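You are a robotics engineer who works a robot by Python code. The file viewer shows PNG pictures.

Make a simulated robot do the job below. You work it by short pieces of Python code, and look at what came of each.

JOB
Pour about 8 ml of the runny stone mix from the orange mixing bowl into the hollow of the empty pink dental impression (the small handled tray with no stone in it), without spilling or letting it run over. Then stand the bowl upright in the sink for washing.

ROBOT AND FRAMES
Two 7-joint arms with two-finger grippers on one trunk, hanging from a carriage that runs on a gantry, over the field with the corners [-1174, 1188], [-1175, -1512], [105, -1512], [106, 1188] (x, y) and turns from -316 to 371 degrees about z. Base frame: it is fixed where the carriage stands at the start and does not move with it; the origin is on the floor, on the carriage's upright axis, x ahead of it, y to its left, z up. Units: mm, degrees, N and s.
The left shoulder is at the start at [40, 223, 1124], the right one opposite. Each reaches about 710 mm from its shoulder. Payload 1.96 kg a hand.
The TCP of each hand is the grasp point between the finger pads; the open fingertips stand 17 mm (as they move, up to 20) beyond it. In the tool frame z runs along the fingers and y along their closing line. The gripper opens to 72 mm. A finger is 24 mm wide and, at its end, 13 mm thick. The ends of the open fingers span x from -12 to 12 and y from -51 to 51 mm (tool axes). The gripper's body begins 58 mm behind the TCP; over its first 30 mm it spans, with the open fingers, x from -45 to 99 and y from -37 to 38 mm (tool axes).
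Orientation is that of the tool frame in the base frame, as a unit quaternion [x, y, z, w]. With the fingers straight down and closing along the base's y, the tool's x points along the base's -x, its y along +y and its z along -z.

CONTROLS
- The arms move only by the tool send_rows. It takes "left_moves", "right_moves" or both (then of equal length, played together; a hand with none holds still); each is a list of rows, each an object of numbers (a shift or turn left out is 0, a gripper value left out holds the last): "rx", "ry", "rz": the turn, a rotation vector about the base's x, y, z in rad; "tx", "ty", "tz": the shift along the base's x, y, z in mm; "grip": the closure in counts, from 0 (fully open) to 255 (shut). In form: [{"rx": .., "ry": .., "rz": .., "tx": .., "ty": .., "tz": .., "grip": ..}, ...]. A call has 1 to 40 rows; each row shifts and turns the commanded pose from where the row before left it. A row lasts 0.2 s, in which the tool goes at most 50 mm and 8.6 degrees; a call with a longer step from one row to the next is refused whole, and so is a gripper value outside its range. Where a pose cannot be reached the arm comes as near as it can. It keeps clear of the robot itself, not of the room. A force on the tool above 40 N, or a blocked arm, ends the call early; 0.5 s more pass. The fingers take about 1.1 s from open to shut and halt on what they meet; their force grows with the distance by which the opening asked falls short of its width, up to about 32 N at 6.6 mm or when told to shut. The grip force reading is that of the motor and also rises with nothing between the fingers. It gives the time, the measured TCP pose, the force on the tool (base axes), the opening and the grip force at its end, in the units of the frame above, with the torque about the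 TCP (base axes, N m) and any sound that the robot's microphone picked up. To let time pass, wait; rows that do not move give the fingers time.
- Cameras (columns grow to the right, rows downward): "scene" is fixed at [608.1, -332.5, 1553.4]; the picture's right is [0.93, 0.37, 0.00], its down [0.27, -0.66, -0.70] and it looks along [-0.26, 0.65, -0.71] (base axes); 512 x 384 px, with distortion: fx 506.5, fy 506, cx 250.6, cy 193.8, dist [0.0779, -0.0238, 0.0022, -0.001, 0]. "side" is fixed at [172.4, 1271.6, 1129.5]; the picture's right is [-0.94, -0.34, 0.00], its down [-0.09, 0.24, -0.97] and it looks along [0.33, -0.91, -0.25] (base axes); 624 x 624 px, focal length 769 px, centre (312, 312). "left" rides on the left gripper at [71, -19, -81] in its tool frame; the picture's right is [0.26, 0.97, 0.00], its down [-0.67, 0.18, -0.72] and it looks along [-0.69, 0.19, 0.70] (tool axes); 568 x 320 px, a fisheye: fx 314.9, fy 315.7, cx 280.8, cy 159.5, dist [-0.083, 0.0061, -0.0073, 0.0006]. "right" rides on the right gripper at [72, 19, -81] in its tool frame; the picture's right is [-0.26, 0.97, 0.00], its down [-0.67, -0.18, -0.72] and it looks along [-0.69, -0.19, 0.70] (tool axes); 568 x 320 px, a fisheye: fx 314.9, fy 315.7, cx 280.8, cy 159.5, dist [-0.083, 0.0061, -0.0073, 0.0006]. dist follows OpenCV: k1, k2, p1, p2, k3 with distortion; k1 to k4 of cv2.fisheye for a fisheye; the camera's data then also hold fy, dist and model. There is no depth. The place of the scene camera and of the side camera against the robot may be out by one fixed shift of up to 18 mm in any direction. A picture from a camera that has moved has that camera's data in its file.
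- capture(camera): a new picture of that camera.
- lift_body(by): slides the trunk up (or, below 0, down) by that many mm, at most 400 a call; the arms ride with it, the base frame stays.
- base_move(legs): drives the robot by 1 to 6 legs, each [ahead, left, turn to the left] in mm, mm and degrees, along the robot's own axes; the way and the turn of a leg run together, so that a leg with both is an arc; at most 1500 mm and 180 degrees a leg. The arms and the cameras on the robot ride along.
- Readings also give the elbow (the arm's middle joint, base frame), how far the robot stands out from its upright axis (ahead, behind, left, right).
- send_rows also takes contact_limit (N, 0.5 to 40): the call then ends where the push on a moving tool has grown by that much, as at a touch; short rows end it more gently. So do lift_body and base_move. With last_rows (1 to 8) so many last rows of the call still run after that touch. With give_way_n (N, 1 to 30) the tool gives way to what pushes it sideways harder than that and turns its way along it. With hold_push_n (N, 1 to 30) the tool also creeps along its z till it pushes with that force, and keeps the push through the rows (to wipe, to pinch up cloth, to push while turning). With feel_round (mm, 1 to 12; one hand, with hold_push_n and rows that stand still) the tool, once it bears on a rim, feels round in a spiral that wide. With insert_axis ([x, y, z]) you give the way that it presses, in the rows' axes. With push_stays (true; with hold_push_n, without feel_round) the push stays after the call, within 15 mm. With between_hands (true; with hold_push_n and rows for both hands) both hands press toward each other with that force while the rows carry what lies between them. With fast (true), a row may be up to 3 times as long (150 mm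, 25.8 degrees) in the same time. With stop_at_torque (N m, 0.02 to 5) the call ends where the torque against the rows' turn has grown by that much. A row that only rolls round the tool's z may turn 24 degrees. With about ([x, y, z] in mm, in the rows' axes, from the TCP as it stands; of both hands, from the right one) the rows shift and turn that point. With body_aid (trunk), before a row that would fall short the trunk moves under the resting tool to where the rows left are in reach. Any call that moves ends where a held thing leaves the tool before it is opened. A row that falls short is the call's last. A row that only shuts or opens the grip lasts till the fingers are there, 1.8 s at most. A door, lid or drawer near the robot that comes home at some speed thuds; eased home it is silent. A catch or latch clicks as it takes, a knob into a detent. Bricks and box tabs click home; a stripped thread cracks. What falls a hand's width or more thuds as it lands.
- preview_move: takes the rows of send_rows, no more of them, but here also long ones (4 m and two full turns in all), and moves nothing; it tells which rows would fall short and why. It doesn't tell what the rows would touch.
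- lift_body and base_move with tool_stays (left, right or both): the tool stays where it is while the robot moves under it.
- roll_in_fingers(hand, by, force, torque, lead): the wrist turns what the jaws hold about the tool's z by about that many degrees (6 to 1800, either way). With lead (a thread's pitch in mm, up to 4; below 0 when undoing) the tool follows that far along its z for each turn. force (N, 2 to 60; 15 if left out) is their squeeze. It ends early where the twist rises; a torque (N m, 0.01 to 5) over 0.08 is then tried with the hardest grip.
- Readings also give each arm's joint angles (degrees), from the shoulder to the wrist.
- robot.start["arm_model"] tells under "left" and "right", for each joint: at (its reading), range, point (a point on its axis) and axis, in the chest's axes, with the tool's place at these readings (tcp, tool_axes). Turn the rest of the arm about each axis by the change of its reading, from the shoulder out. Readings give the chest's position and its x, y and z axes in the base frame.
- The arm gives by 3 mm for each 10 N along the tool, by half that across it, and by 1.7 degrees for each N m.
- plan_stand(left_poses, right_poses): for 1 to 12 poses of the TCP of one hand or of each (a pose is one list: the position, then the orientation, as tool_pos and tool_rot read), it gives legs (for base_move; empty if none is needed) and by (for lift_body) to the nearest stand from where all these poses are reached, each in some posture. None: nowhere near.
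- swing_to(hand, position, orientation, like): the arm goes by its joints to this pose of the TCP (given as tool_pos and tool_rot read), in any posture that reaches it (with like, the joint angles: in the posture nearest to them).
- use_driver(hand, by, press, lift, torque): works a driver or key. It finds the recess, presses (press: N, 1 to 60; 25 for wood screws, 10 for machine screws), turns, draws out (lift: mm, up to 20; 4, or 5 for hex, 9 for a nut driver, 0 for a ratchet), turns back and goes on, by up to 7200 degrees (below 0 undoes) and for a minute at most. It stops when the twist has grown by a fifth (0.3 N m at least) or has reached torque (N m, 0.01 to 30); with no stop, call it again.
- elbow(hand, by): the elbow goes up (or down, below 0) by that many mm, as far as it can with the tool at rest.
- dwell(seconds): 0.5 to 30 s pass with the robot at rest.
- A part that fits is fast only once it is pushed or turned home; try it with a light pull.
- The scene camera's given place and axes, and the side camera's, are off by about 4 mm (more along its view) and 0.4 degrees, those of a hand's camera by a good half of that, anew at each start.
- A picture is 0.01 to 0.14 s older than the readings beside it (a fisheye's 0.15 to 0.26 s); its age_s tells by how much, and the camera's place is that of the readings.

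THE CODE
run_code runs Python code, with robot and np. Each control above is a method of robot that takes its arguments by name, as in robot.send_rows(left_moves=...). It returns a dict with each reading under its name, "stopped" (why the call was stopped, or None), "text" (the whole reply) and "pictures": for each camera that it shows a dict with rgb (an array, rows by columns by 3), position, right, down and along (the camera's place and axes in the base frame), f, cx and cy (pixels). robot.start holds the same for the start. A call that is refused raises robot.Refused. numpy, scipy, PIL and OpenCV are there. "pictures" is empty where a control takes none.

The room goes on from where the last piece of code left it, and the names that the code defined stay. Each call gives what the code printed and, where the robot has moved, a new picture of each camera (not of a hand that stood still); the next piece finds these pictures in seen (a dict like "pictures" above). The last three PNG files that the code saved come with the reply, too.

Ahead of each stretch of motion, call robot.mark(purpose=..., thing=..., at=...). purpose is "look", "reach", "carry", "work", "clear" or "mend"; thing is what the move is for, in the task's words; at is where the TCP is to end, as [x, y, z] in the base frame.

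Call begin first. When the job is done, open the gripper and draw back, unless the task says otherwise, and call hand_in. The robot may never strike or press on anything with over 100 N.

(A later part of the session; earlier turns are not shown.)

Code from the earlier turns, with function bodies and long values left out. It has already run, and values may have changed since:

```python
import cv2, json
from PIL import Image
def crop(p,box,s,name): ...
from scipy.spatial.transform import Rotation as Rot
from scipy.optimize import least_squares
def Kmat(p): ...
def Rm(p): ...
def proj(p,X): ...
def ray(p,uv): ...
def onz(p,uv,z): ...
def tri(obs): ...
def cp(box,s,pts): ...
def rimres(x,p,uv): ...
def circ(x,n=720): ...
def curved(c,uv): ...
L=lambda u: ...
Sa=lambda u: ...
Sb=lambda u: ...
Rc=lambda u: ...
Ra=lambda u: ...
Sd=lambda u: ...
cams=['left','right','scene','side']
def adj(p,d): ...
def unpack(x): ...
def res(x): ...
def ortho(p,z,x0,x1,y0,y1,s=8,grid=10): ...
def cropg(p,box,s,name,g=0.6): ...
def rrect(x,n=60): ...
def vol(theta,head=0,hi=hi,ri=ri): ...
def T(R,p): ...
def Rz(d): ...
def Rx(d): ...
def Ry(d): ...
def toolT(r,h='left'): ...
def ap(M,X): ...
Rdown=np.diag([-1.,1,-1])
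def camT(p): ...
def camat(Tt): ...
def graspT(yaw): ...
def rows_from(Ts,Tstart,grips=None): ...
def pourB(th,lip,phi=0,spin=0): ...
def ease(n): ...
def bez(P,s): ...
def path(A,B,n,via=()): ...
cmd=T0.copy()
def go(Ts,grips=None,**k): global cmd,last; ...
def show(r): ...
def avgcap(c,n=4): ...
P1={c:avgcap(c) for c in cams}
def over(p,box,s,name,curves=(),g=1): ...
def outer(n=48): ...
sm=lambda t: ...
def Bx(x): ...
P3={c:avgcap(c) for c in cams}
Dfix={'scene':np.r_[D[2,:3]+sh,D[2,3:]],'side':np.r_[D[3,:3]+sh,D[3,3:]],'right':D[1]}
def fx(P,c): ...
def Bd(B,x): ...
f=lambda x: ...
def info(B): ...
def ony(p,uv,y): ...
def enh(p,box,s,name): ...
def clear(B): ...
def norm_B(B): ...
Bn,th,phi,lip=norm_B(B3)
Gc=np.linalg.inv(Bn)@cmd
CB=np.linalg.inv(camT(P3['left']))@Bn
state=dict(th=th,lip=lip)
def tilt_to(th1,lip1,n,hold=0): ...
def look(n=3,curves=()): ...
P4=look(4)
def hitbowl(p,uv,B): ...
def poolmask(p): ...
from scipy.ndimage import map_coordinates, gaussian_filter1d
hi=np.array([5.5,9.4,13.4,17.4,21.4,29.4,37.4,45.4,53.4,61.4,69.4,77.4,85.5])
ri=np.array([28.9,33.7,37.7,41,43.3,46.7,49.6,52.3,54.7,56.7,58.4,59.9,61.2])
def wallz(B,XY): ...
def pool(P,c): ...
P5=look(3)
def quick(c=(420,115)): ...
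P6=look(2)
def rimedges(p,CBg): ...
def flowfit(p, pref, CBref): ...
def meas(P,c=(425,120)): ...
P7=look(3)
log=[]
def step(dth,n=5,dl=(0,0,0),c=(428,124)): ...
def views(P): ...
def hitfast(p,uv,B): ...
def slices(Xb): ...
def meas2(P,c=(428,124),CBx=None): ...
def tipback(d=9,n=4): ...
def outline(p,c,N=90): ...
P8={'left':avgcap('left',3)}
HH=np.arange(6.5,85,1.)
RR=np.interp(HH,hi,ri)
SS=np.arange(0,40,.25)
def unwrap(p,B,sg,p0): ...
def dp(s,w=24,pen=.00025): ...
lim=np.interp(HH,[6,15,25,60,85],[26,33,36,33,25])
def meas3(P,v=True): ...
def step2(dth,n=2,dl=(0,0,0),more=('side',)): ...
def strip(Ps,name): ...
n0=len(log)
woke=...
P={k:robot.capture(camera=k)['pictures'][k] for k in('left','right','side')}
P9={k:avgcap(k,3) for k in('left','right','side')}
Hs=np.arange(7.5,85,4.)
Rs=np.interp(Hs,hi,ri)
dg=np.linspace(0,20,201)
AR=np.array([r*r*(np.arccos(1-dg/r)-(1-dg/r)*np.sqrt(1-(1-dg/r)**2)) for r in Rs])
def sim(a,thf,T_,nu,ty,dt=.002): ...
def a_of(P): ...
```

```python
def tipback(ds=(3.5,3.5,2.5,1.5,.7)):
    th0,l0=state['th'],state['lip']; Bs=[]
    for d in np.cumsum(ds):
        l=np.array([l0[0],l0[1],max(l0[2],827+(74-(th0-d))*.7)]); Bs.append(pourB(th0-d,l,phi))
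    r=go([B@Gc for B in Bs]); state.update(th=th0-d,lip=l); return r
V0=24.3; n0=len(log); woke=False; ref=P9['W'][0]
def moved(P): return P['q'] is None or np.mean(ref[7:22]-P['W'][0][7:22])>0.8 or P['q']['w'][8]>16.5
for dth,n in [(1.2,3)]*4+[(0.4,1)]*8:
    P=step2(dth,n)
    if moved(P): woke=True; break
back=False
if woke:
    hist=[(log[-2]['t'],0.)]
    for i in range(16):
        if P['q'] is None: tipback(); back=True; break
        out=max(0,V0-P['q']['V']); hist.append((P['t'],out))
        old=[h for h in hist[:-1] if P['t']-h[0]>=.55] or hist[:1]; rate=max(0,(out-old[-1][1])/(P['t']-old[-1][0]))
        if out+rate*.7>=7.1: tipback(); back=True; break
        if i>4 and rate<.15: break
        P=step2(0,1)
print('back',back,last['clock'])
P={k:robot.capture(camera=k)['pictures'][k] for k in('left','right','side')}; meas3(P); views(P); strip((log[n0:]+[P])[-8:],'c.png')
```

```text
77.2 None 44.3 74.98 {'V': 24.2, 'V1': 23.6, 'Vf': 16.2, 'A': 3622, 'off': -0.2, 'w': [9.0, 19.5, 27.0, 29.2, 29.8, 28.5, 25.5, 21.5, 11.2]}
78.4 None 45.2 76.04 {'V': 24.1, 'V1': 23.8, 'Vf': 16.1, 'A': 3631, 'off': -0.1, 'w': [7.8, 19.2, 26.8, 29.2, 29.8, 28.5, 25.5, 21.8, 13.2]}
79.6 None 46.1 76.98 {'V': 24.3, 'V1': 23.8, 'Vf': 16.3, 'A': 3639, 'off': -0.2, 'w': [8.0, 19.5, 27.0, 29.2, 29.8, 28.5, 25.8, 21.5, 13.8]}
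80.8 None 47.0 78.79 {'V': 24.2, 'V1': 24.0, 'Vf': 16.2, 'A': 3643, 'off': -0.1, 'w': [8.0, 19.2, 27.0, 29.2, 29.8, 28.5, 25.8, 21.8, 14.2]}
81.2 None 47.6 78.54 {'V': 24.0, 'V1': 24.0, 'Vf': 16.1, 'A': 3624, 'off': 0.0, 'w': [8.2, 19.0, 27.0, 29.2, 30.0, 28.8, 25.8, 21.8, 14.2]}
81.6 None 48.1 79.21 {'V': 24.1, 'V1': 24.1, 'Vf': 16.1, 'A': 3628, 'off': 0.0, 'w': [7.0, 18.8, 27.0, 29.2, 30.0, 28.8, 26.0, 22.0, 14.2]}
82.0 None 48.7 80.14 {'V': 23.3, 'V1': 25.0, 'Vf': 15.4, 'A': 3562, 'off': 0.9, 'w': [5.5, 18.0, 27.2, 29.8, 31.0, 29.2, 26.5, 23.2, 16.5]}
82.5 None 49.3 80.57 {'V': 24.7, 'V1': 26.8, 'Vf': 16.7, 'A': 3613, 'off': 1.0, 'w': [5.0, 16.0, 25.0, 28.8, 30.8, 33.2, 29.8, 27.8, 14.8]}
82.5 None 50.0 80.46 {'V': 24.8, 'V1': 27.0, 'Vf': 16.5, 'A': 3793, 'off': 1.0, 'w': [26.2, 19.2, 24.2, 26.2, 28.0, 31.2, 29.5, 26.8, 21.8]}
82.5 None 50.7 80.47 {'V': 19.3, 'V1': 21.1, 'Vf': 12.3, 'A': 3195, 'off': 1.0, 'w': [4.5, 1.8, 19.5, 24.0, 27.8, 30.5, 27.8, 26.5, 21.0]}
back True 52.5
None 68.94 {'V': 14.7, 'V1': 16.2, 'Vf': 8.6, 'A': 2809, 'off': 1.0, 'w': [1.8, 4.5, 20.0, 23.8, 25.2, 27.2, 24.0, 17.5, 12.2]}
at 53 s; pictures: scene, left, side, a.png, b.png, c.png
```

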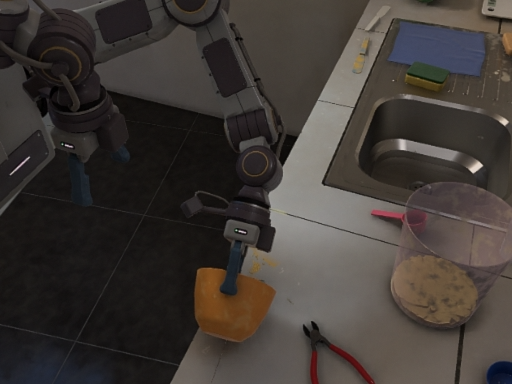

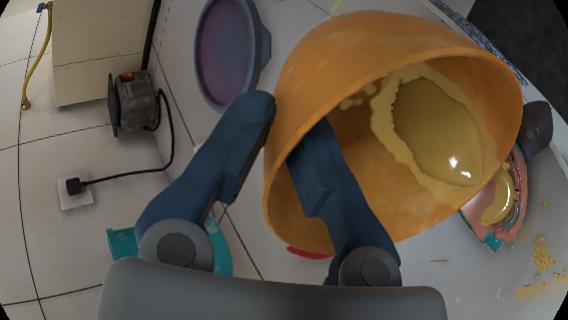

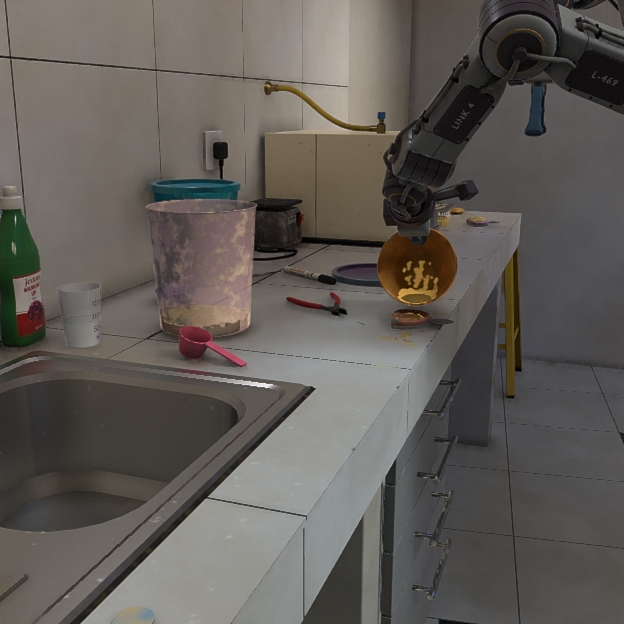

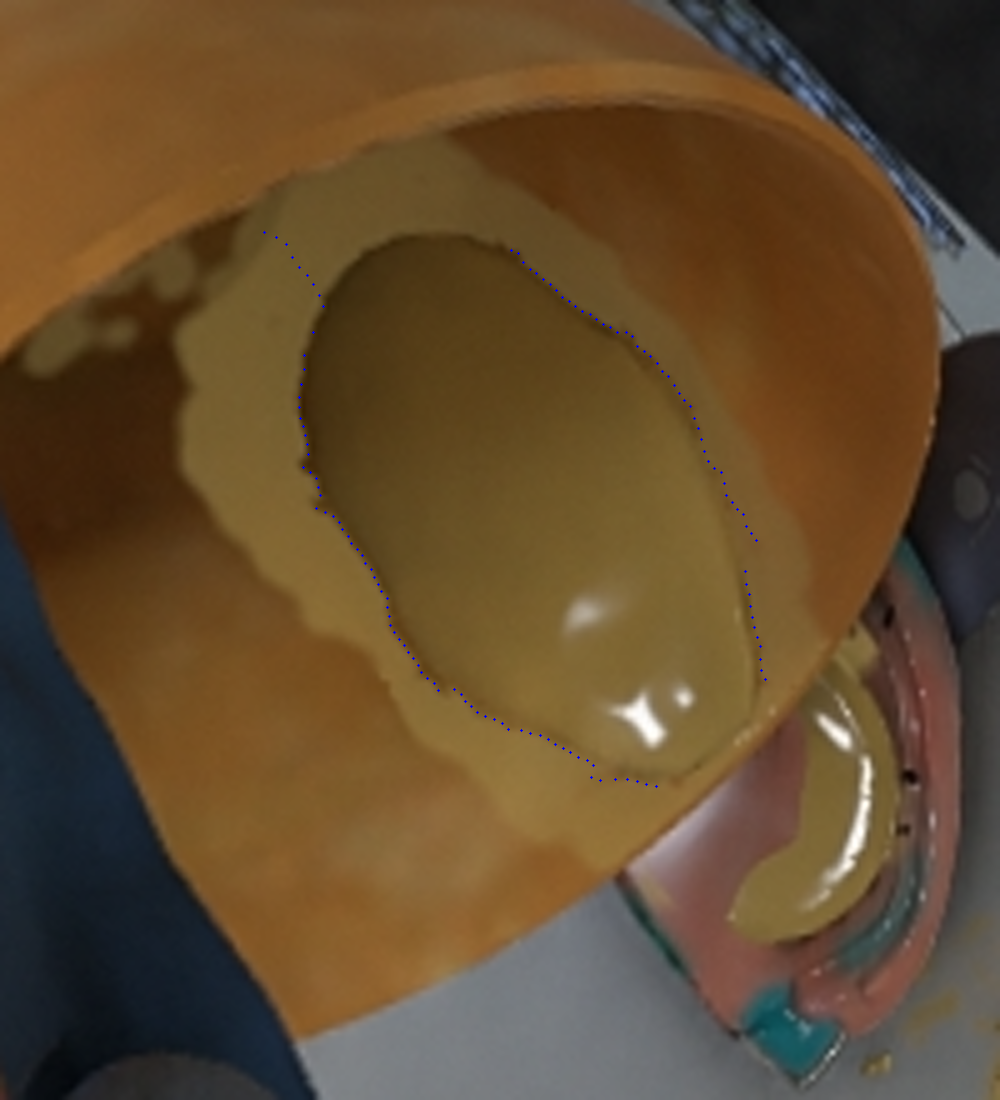

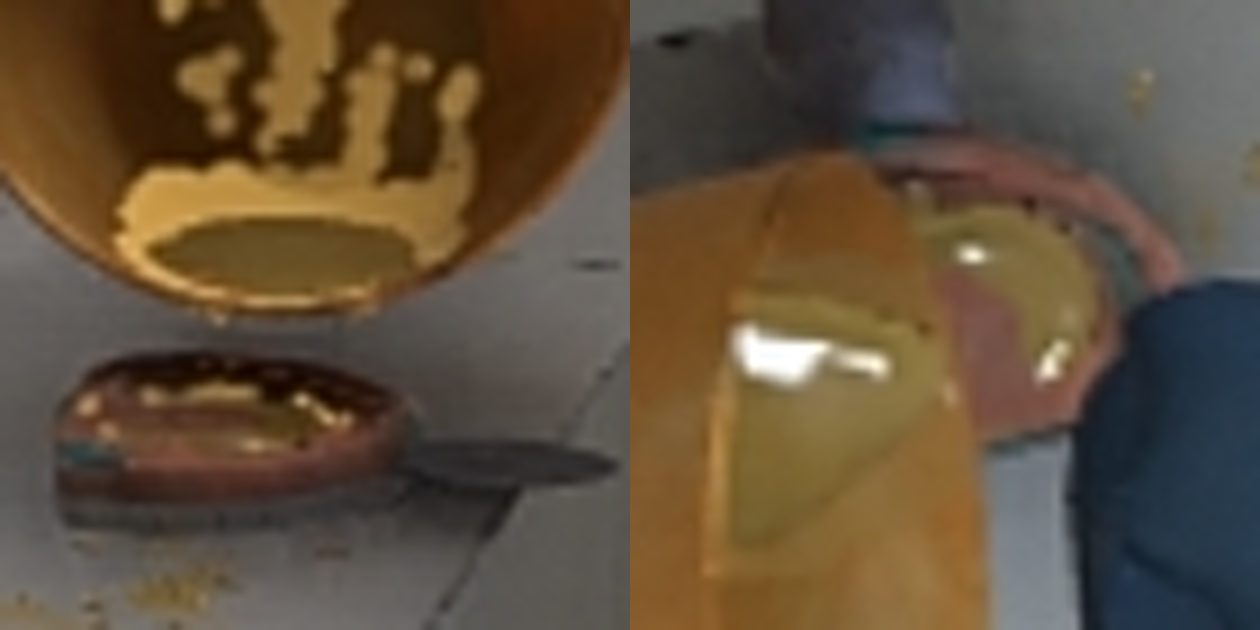

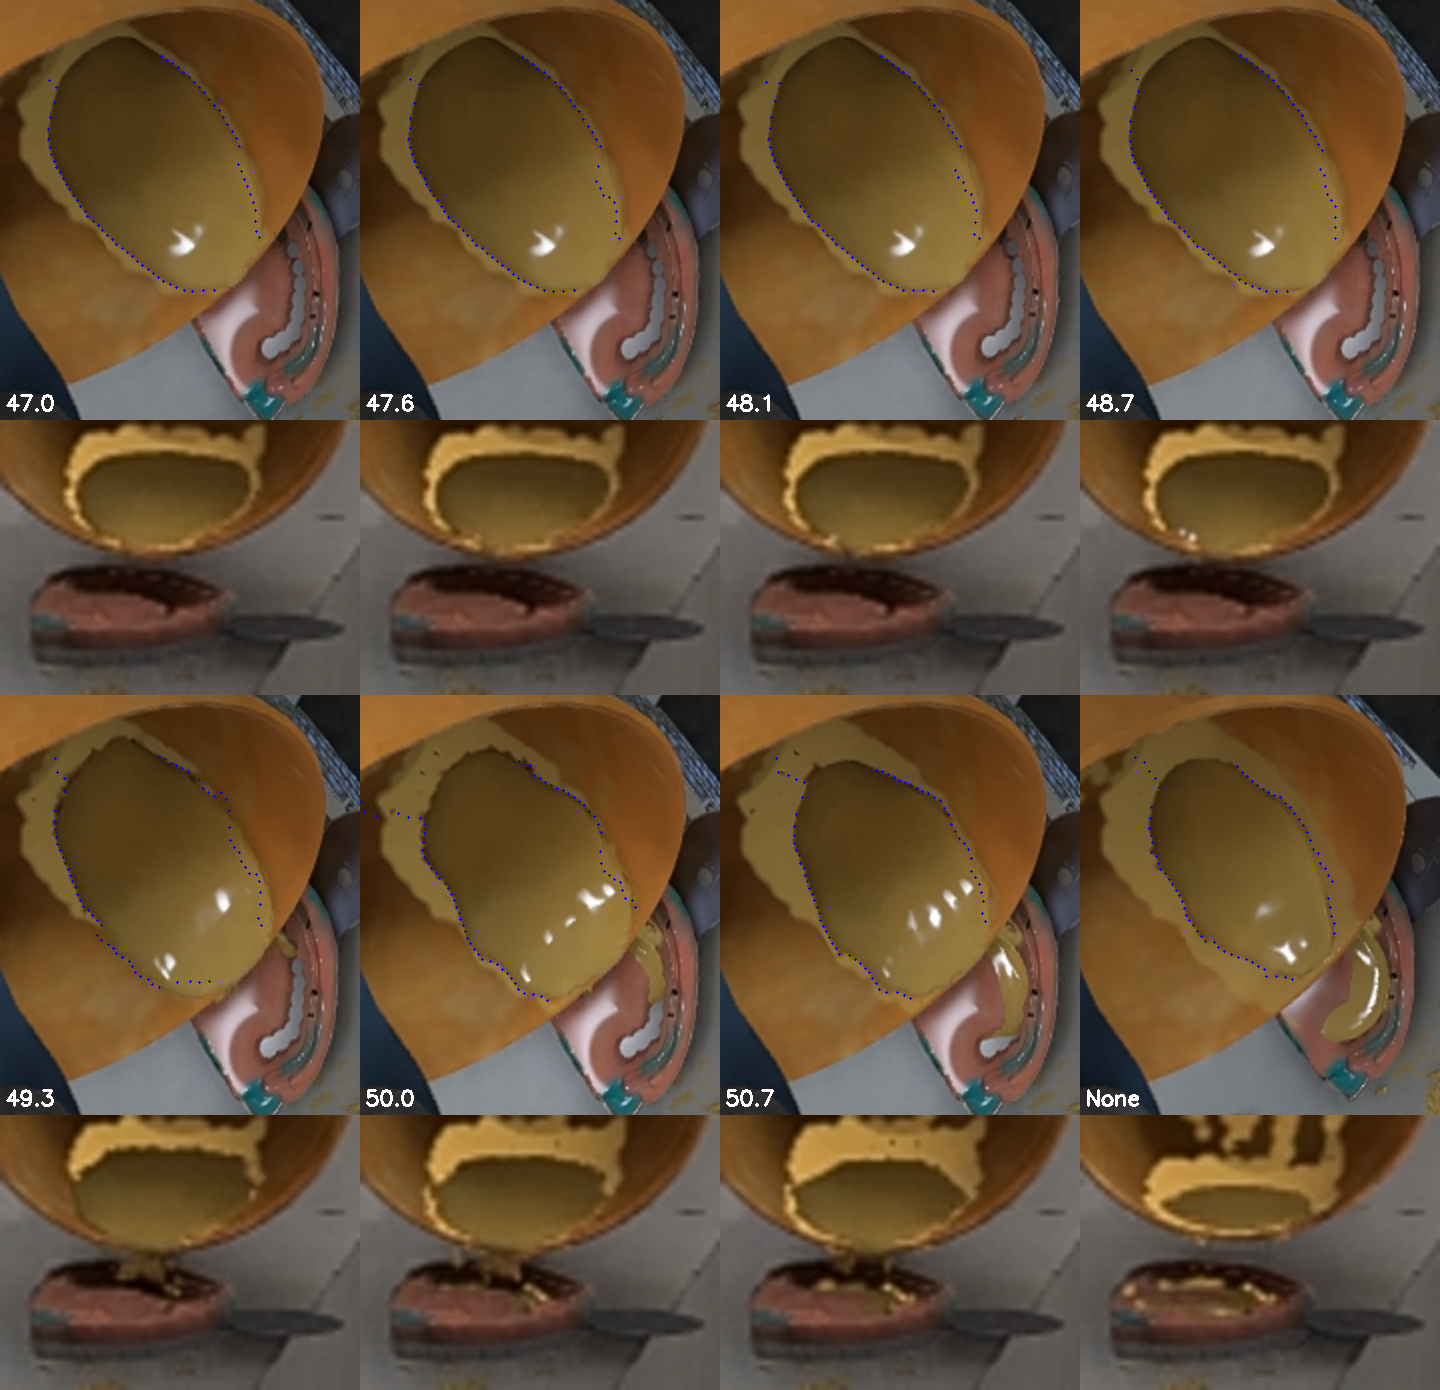

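```python
P10={k:avgcap(k,4) for k in('side','right','left')}; meas3(P10); print(info(P10['B']))
over(P10['left'],(335,35,535,255),5,'a.png',[(P10['Xw'],(0,0,255)),(ap(P10['B'],circ([0,0,0,63.7],120)),(0,255,255))])
Image.fromarray(np.vstack([enh(P10['side'],(382,295,445,335),14,None),enh(P9['side'],(382,295,445,335),14,None)])).save('b.png')
Image.fromarray(np.hstack([ortho(P10['left'],812,370,460,85,175,7),ortho(fx(P10,'right'),812,370,460,85,175,7)])).save('c.png')
```

```text
None 68.92 {'V': 14.2, 'V1': 15.6, 'Vf': 8.1, 'A': 2777, 'off': 1.0, 'w': [6.2, 10.0, 21.8, 23.5, 24.8, 26.2, 22.5, 15.8, 7.5]}
{'tilt': np.float64(68.92), 'az': np.float64(93.6), 'lip': array([414.34, 114.92, 831.56])}
at 53 s; pictures: a.png, b.png, c.png
```

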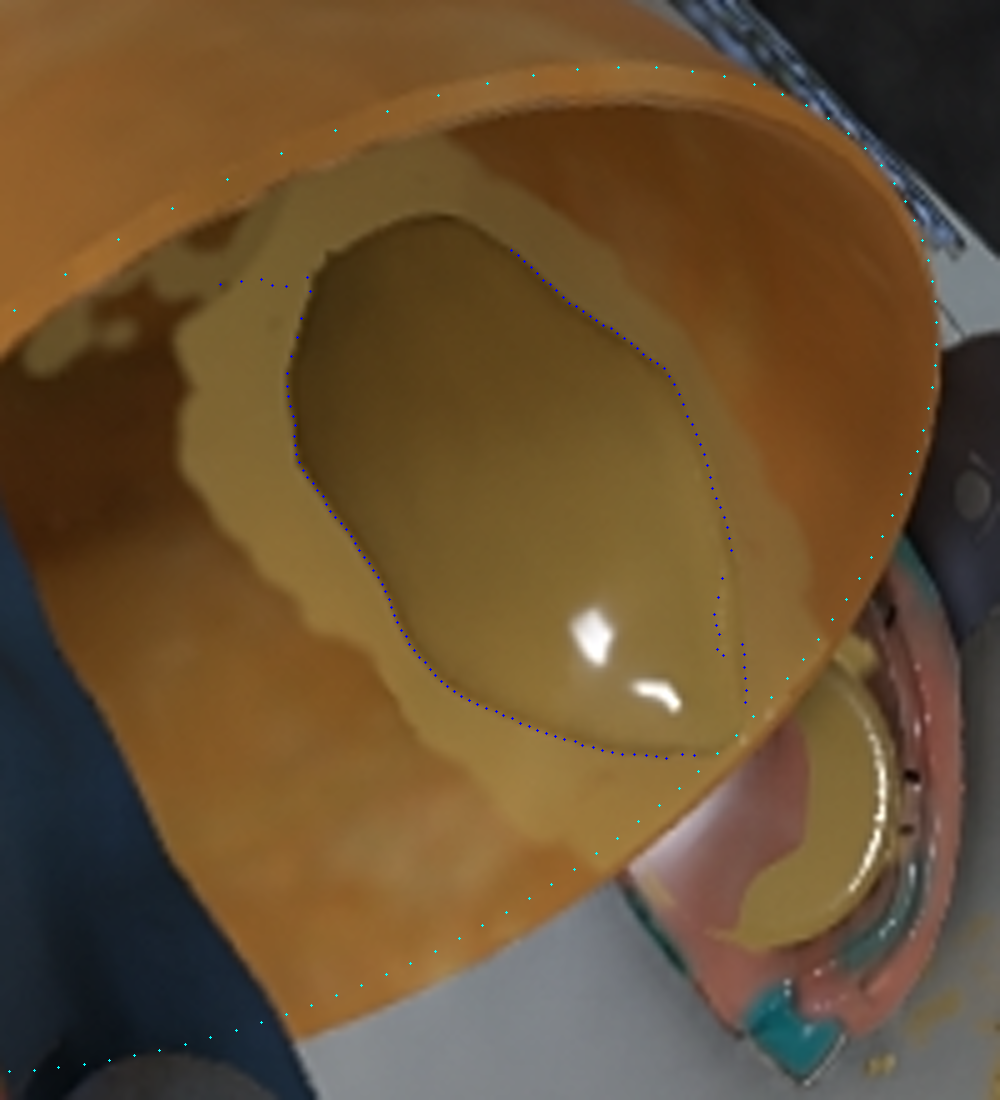

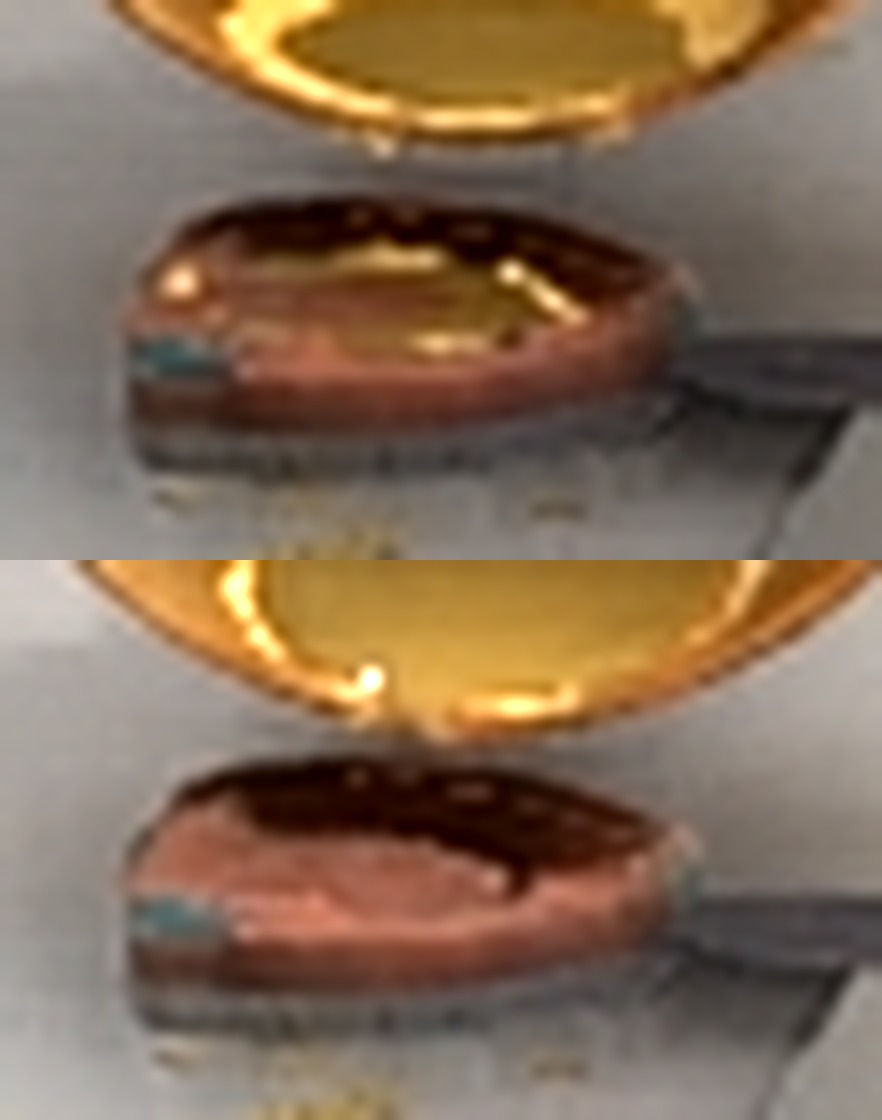

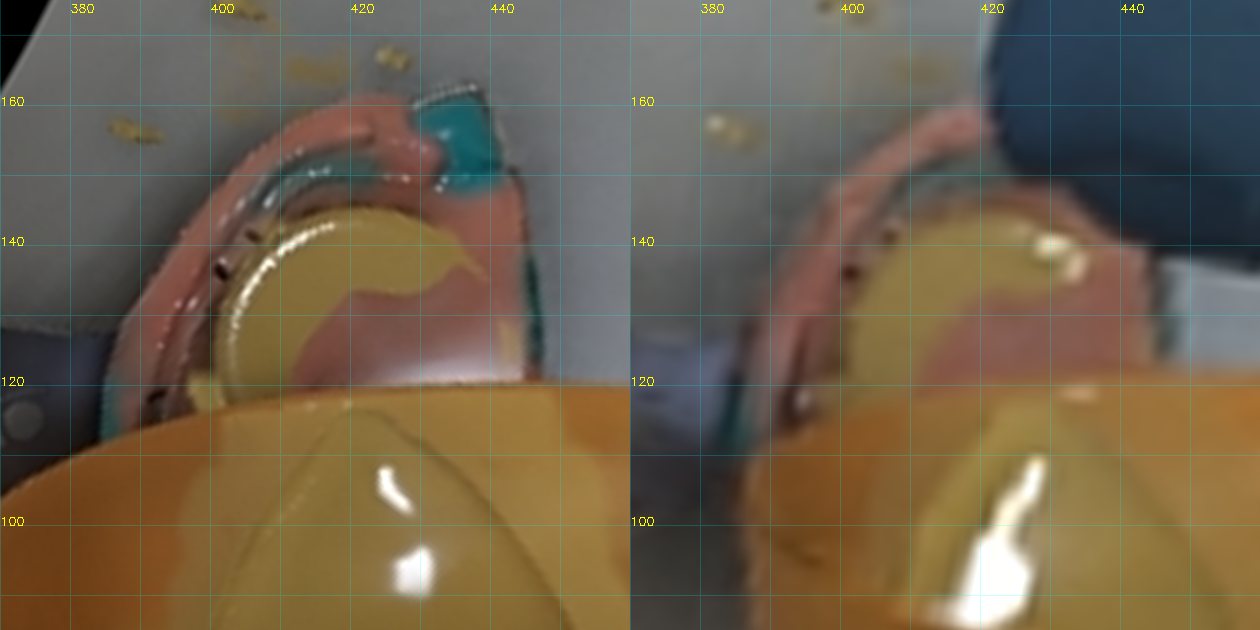

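```python
def absfit(p,B):
    a=p['rgb'].astype(np.float32); l=np.log(a[...,0]+a[...,1]+10); F=[l,cv2.GaussianBlur((a[...,0]-a[...,2])/(a[...,0]+a[...,2]+10),(0,0),.6)]
    for it,wd in enumerate((7,3,2.5)):
        obs=[]
        for rad,k in((63.7,1),(61.2,0)):
            Xb=circ([0,0,0,rad],181); uv=proj(p,ap(B,Xb)); t=np.gradient(uv,axis=0); t/=np.linalg.norm(t,axis=1,keepdims=True); n=np.c_[t[:,1],-t[:,0]]
            n*=np.sign(((uv-uv.mean(0))*n).sum(1))[:,None]; s=np.arange(-wd,wd+.01,.1)
            for i in range(180):
                u=uv[i]
                if k==1 and not((u[0]>400 and u[1]>130) or (u[0]>500 and 60<u[1]<130) or (u[0]<325 and u[1]>215)): continue
                if k==0 and not(335<u[0]<480 and u[1]<120): continue
                I=np.mean([map_coordinates(F[k],[u[1]+s*n[i,1]+w*t[i,1],u[0]+s*n[i,0]+w*t[i,0]],order=1) for w in(-2,-1,0,1,2)],0)
                g=gaussian_filter1d(I,5,order=1,mode='nearest')*(1-2*k); obs.append((Xb[i],u+n[i]*s[g.argmax()],n[i]))
        Xb,U,Nn=[np.array(v) for v in zip(*obs)]
        r2=least_squares(lambda x:((proj(p,ap(Bd(B,x),Xb))-U)*Nn).sum(1),np.full(5,.01),loss='soft_l1',f_scale=.4); B=Bd(B,r2.x)
    return B,np.median(np.abs(r2.fun))
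def fullvol(P,c):
    B,e=absfit(P['left'],P['B']); P['B2']=B; uv=P['uv']; Xb=hitfast(P['left'],uv,B); Vf,A,dep,fr=slices2(Xb); print(round(e,2),info(B),'Vf',round(Vf,2),'A',round(A),[round(Vf+c_*A/1000,1) for c_ in(1,2.2,3)]); return ap(B,Xb)
def slices2(Xb):
    h=Xb[:,2]+85.5; psi=np.arctan2(Xb[:,0],Xb[:,1]); m=np.zeros((900,2000),np.uint8)
    cv2.fillPoly(m,[np.c_[psi*1000+1000,h*10].round().astype(np.int32)],1); w=m.sum(1)/2000; r=np.interp(np.arange(900)/10,hi,ri)
    return (r*r*(w-np.sin(w)*np.cos(w))).sum()/1e4,(2*r*np.sin(w)).sum()/10,None,None
P10['uv']=cp((335,35),5,[(435,214),(480,226),(520,258),(570,305),(620,336),(668,372),(697,435),(715,500),(731,570),(741,650),(745,715),(715,750),(660,755),(590,745),(520,721),(450,687),(408,640),(380,580),(340,520),(300,465),(288,390),(300,325),(322,265),(370,232)])
P9['uv']=cp((335,35),5,[(425,164),(470,177),(520,212),(590,258),(650,322),(705,405),(735,480),(757,570),(772,670),(765,715),(725,760),(680,792),(595,800),(525,771),(470,727),(410,680),(350,622),(300,550),(258,472),(245,400),(260,315),(280,255),(330,206),(380,175)])
X9=fullvol(P9,None); X10=fullvol(P10,None)
Image.fromarray(np.hstack([over(P['left'],(335,35,535,255),4,None,[(X,(0,0,255)),(ap(P['B2'],circ([0,0,0,63.7],120)),(0,255,255))]) for P,X in((P9,X9),(P10,X10))])).save('a.png')
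```

```text
0.36 {'tilt': np.float64(72.27), 'az': np.float64(94.5), 'lip': array([414.89, 117.41, 829.99])} Vf 15.78 A 3551 [np.float64(19.3), np.float64(23.6), np.float64(26.4)]
0.3 {'tilt': np.float64(66.75), 'az': np.float64(94.2), 'lip': array([414.5 , 118.32, 832.93])} Vf 8.03 A 2674 [np.float64(10.7), np.float64(13.9), np.float64(16.1)]
at 53 s; pictures: a.png
```

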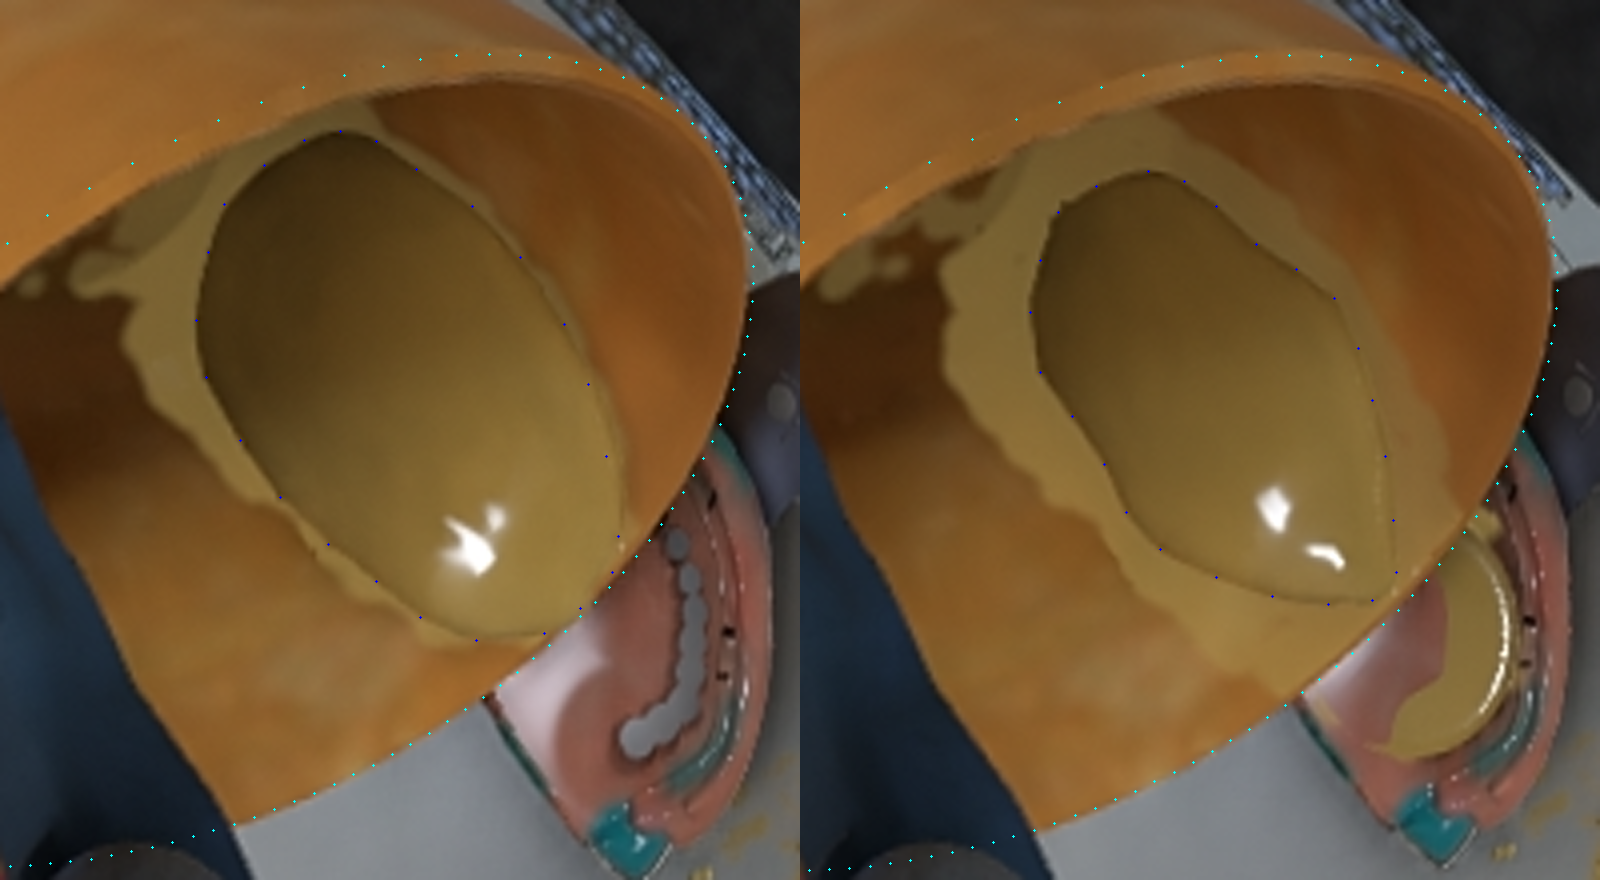

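```python
def pose7(M): return [float(v) for v in np.r_[M[:3,3],Rot.from_matrix(M[:3,:3]).as_quat()]]
Rs_=Rz(-85)@Rx(14.5)@Rdown
TS=T(Rs_,[620,594,731])
print(robot.plan_stand(left_poses=[pose7(TS),pose7(T(Rs_,[600,600,920]))])['text'])
print(robot.preview_move(left_moves=rows_from([T(Rz(5)@Rx(0)@Rdown,[430,100,960]),T(Rs_,[478,340,935]),T(Rs_,[520,329,850]),T(Rs_,[520,329,722])],cmd))['text'])
# leg 1: tip up with the lip over the hollow, flowing into the carry
th0,l0=state['th'],state['lip']; print(th0,l0)
from scipy.interpolate import CubicSpline
from scipy.spatial.transform import RotationSpline
K=[cmd,pourB(55,[l0[0],l0[1]+2,853],phi)@Gc,pourB(35,[l0[0]+2,l0[1]+16,895],phi)@Gc,T(Rz(-12)@Rx(2)@Rdown,[432,95,950]),T(Rz(-50)@Rx(13)@Rdown,[445,220,945]),T(Rs_,[478,340,935])]
tk=np.array([0,.12,.3,.56,.79,1]); cs=CubicSpline(tk,[k[:3,3] for k in K]); rs=RotationSpline(tk,Rot.from_matrix([k[:3,:3] for k in K]))
Tup=[T(rs(s).as_matrix(),cs(s)) for s in ease(34)]
for M in Tup[::2]: B=M@np.linalg.inv(Gc); print(M[:3,3],info(B)['tilt'],clear(B))
print(robot.preview_move(left_moves=rows_from(Tup,cmd))['text'],max(np.degrees(np.linalg.norm([r['rx'],r['ry'],r['rz']])) for r in rows_from(Tup,cmd)))
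```

```text
legs: [[102.4, 225.0, 0.0], [0.0, 0.0, -15.0]]
by: -100.0
every row is in reach
70.75 [413.   113.5  829.27]
[419.31  59.72 937.46] 70.47 (22.1, 7.6)
[419.6   55.75 937.93] 68.23 (22.8, 9.0)
[420.25  48.25 939.15] 63.79 (23.8, 12.1)
[421.3   38.39 941.49] 57.42 (26.5, 18.0)
[422.78  28.5  944.98] 49.77 (31.8, 26.5)
[424.59  22.34 948.96] 41.53 (38.9, 34.4)
[426.48  25.05 951.9 ] 33.07 (46.5, 36.1)
[428.31  40.91 952.46] 24.68 (52.7, 37.7)
[430.36  69.99 951.2 ] 16.94 (58.4, 43.4)
[433.03 109.98 949.38] 10.36 (63.8, 53.3)
[436.9  156.54 947.67] 5.32 (68.4, 77.4)
[442.58 204.12 945.75] 2.17 (70.7, None)
[450.06 247.88 943.46] 0.91 (70.2, None)
[458.64 284.41 940.89] 0.59 (68.2, None)
[467.04 311.94 938.35] 0.44 (65.9, None)
[473.77 330.02 936.3 ] 0.37 (64.0, None)
[477.51 338.9  935.15] 0.37 (62.9, None)
every row is in reach 7.663921527250341
at 53 s; pictures: scene, side
```

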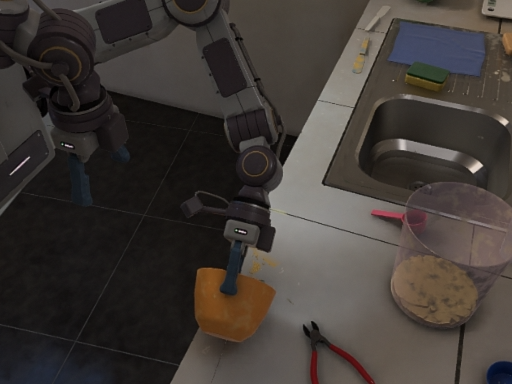

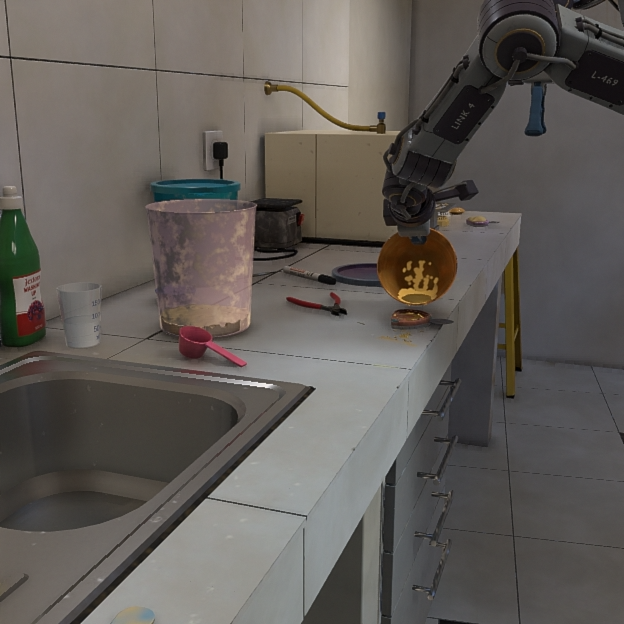

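```python
robot.mark(purpose='carry',thing='orange mixing bowl to the sink',at=[620.,594.,731.])
Tup=[T(rs(s).as_matrix(),cs(s)) for s in ease(36)]
r=go(Tup); show(r)
P11={k:avgcap(k,4) for k in cams}
Image.fromarray(np.vstack([np.hstack([ortho(fx(P,c),812,350,480,55,200,4) for c in('scene','right')]) for P in(P11,P1)])).save('a.png')
Image.fromarray(np.vstack([enh(P11['side'],(375,300,460,350),11,None),enh(P3['side'],(375,300,460,350),11,None)])).save('b.png')
B,e=absfit(P11['left'],camT(P11['left'])@CB); print(info(B),e,B[:3,3])
over(P11['left'],(255,0,555,265),4,'c.png',[(ap(B,circ([0,0,0,63.7],120)),(0,255,255))]);
```

```text
{'stopped': None, 'clock': 60.7, 'left_tool_pos': [478.8, 338.5, 935.9], 'left_tool_rot': [0.67, 0.731, 0.095, 0.085], 'left_wrist_force': [0.9, -0.1, -1.6], 'left_wrist_torque': [-0.04, 0.07, 0.0], 'left_gripper_width': 2.9, 'left_gripper_force': 28.2, 'left_joint angles': [132.9, 4.5, -21.3, 91.1, -17.1, -27.0, -91.5], 'chest position': [0.4, -0.0, 1126.1]}
{'tilt': np.float64(1.99), 'az': np.float64(-16.4), 'lip': array([597.72, 322.13, 946.02])} 0.1874994109444562 [537.82 339.86 947.91]
at 61 s; pictures: scene, left, side, a.png, b.png, c.png
```

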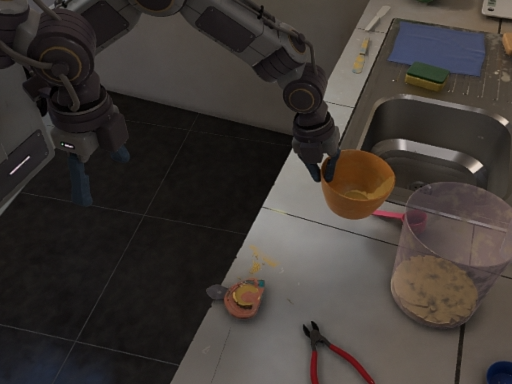

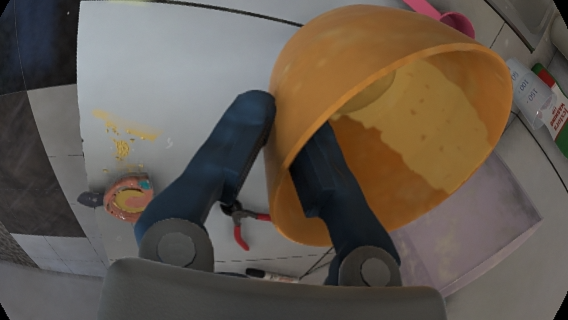

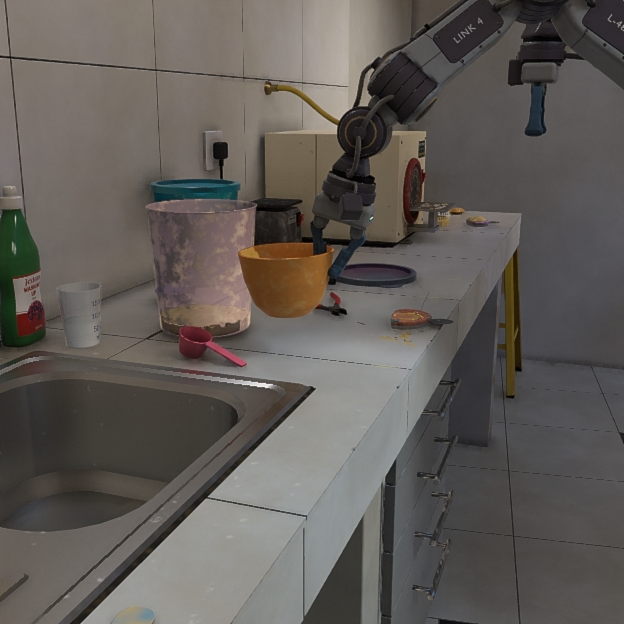

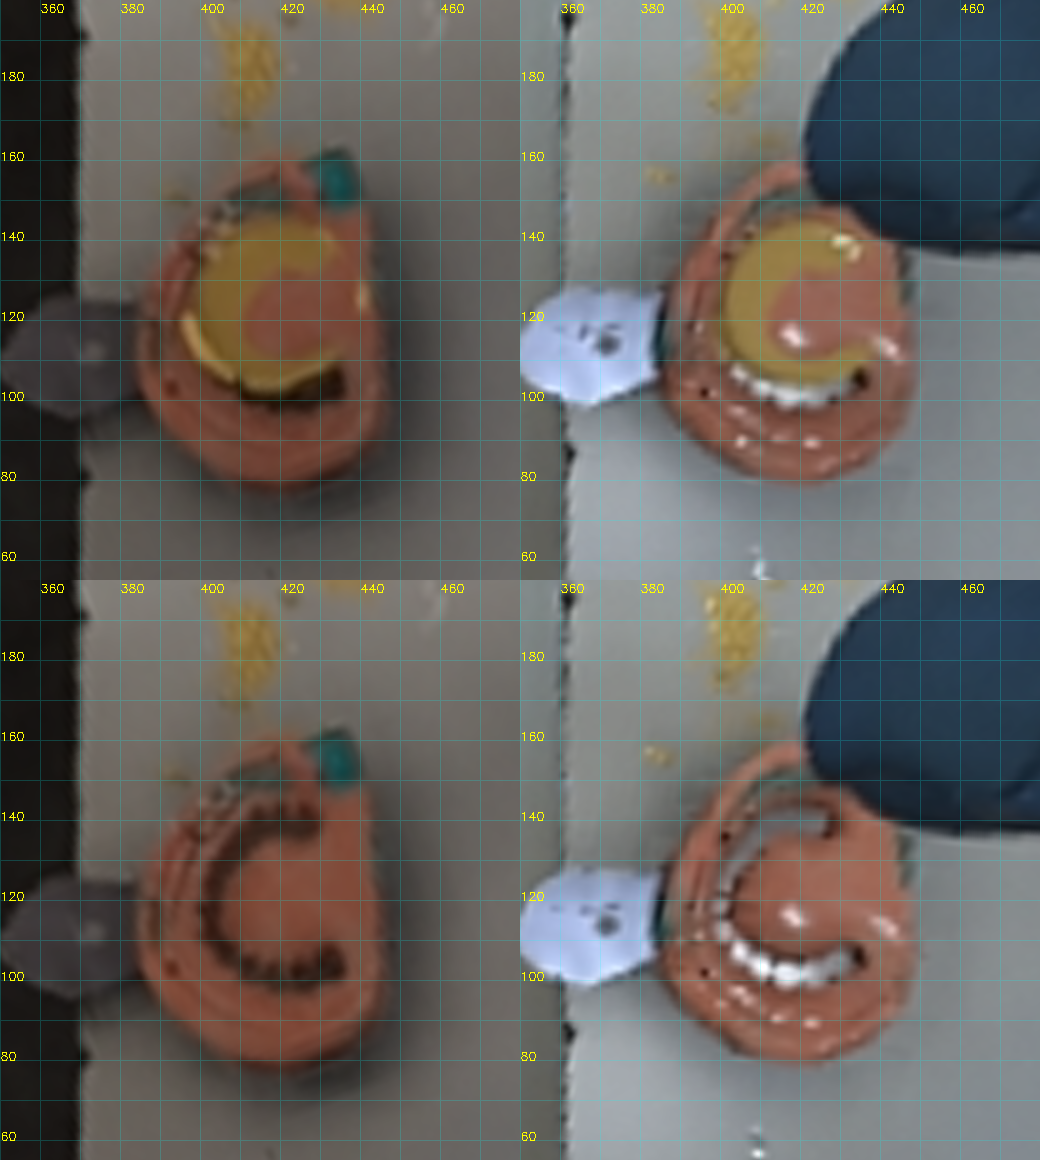

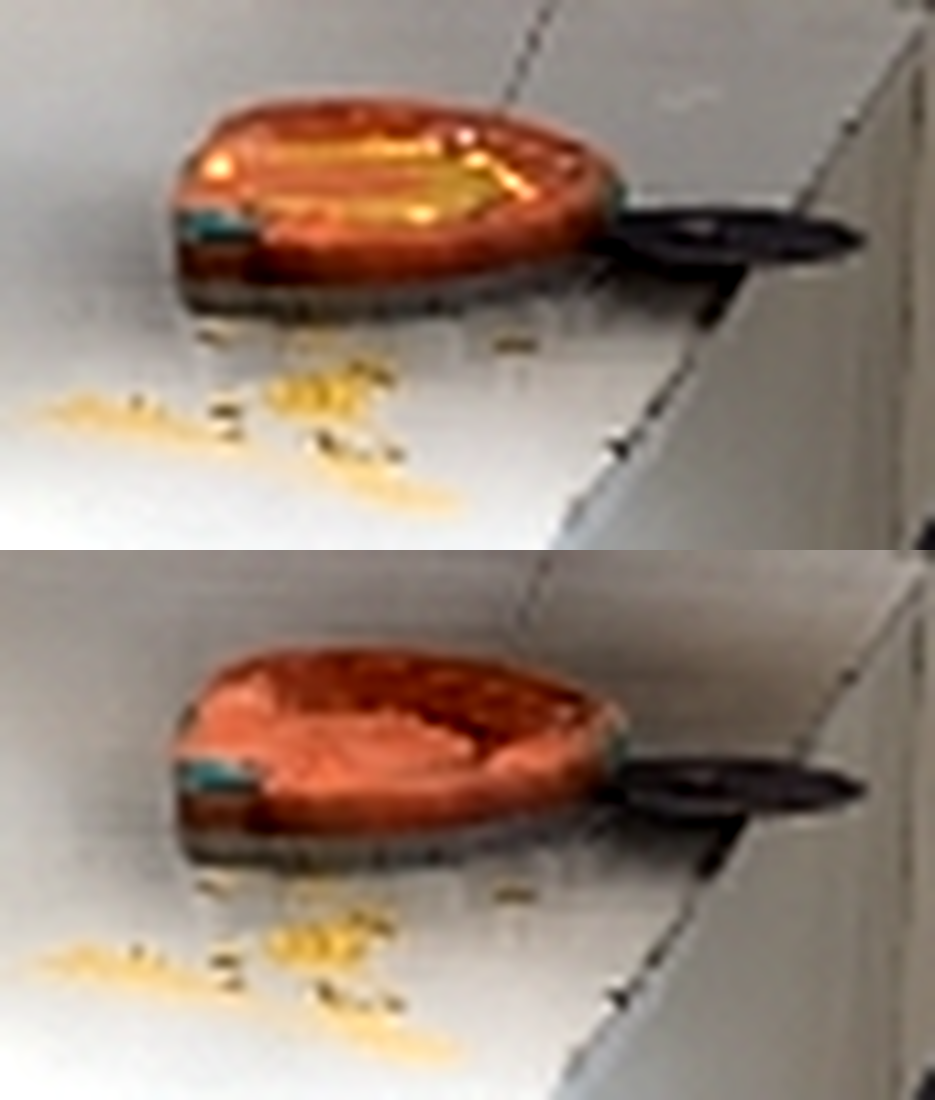

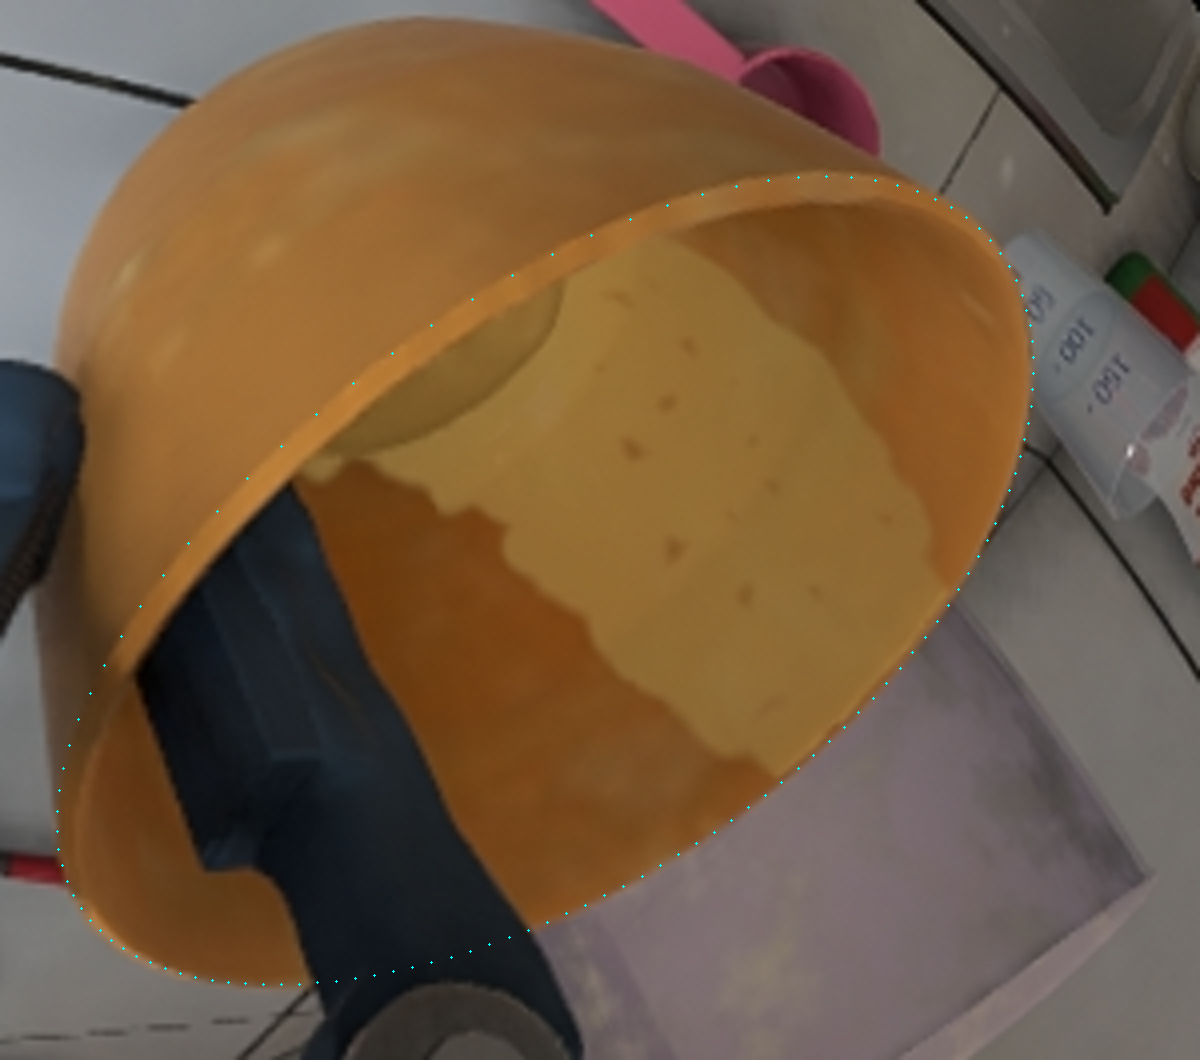

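```python
rb=last
r=robot.base_move(legs=[[102,260,0]]); print(r['text']); last=r
p=avgcap('left',2); B,e=absfit(p,camT(p)@np.linalg.inv(camT(P11['left']))@B); print(info(B),e,B[:3,3])
over(p,(0,0,568,320),2,'a.png',[(rrect([667,664.5,795.6,155.8,166.3,82],15),(0,255,255)),(rrect([665.9,665.5,658,124,134,67],15),(255,0,0)),(circ([664,668,657,31],40),(0,255,0))]);
```

```text
clock: 63.3
left_tool_pos: [580.2, 600.7, 935.9]
left_tool_rot: [0.67, 0.731, 0.095, 0.085]
left_wrist_force: [0.0, -0.8, -2.0]
left_wrist_torque: [-0.01, 0.06, -0.04]
left_gripper_width: 2.9
left_gripper_force: 28.2
left_joint angles: [133.0, 4.5, -21.3, 91.2, -17.1, -27.0, -91.5]
left_elbow: [346.5, 515.2, 1281.6]
right_tool_pos: [351.3, 311.0, 1109.7]
right_tool_rot: [0.0, 1.0, 0.0, 0.001]
right_wrist_force: [0.4, 0.2, -0.1]
right_wrist_torque: [0.0, 0.02, 0.02]
right_gripper_width: 71.8
right_gripper_force: 0.0
right_joint angles: [159.3, -4.7, 70.1, 100.0, 41.1, -62.1, 31.4]
right_elbow: [242.2, 85.4, 1363.4]
trunk travel left (down, up): [-448.0, 392.0]
robot x, y, heading: [101.4, 261.2, -0.1]
stands out: [502.0, 94.0, 435.0, 278.0]
chest position: [100.9, 261.4, 1125.2]
chest axes: [[1.0, 0.0001, -0.0001], [-0.0001, 1.0, 0.0001], [0.0001, -0.0001, 1.0]]
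{'tilt': np.float64(1.86), 'az': np.float64(-7.8), 'lip': array([702.95, 592.67, 946.12])} 0.3777830518339187 [641.07 601.25 947.83]
at 63 s; pictures: scene, right, left, side, a.png
```

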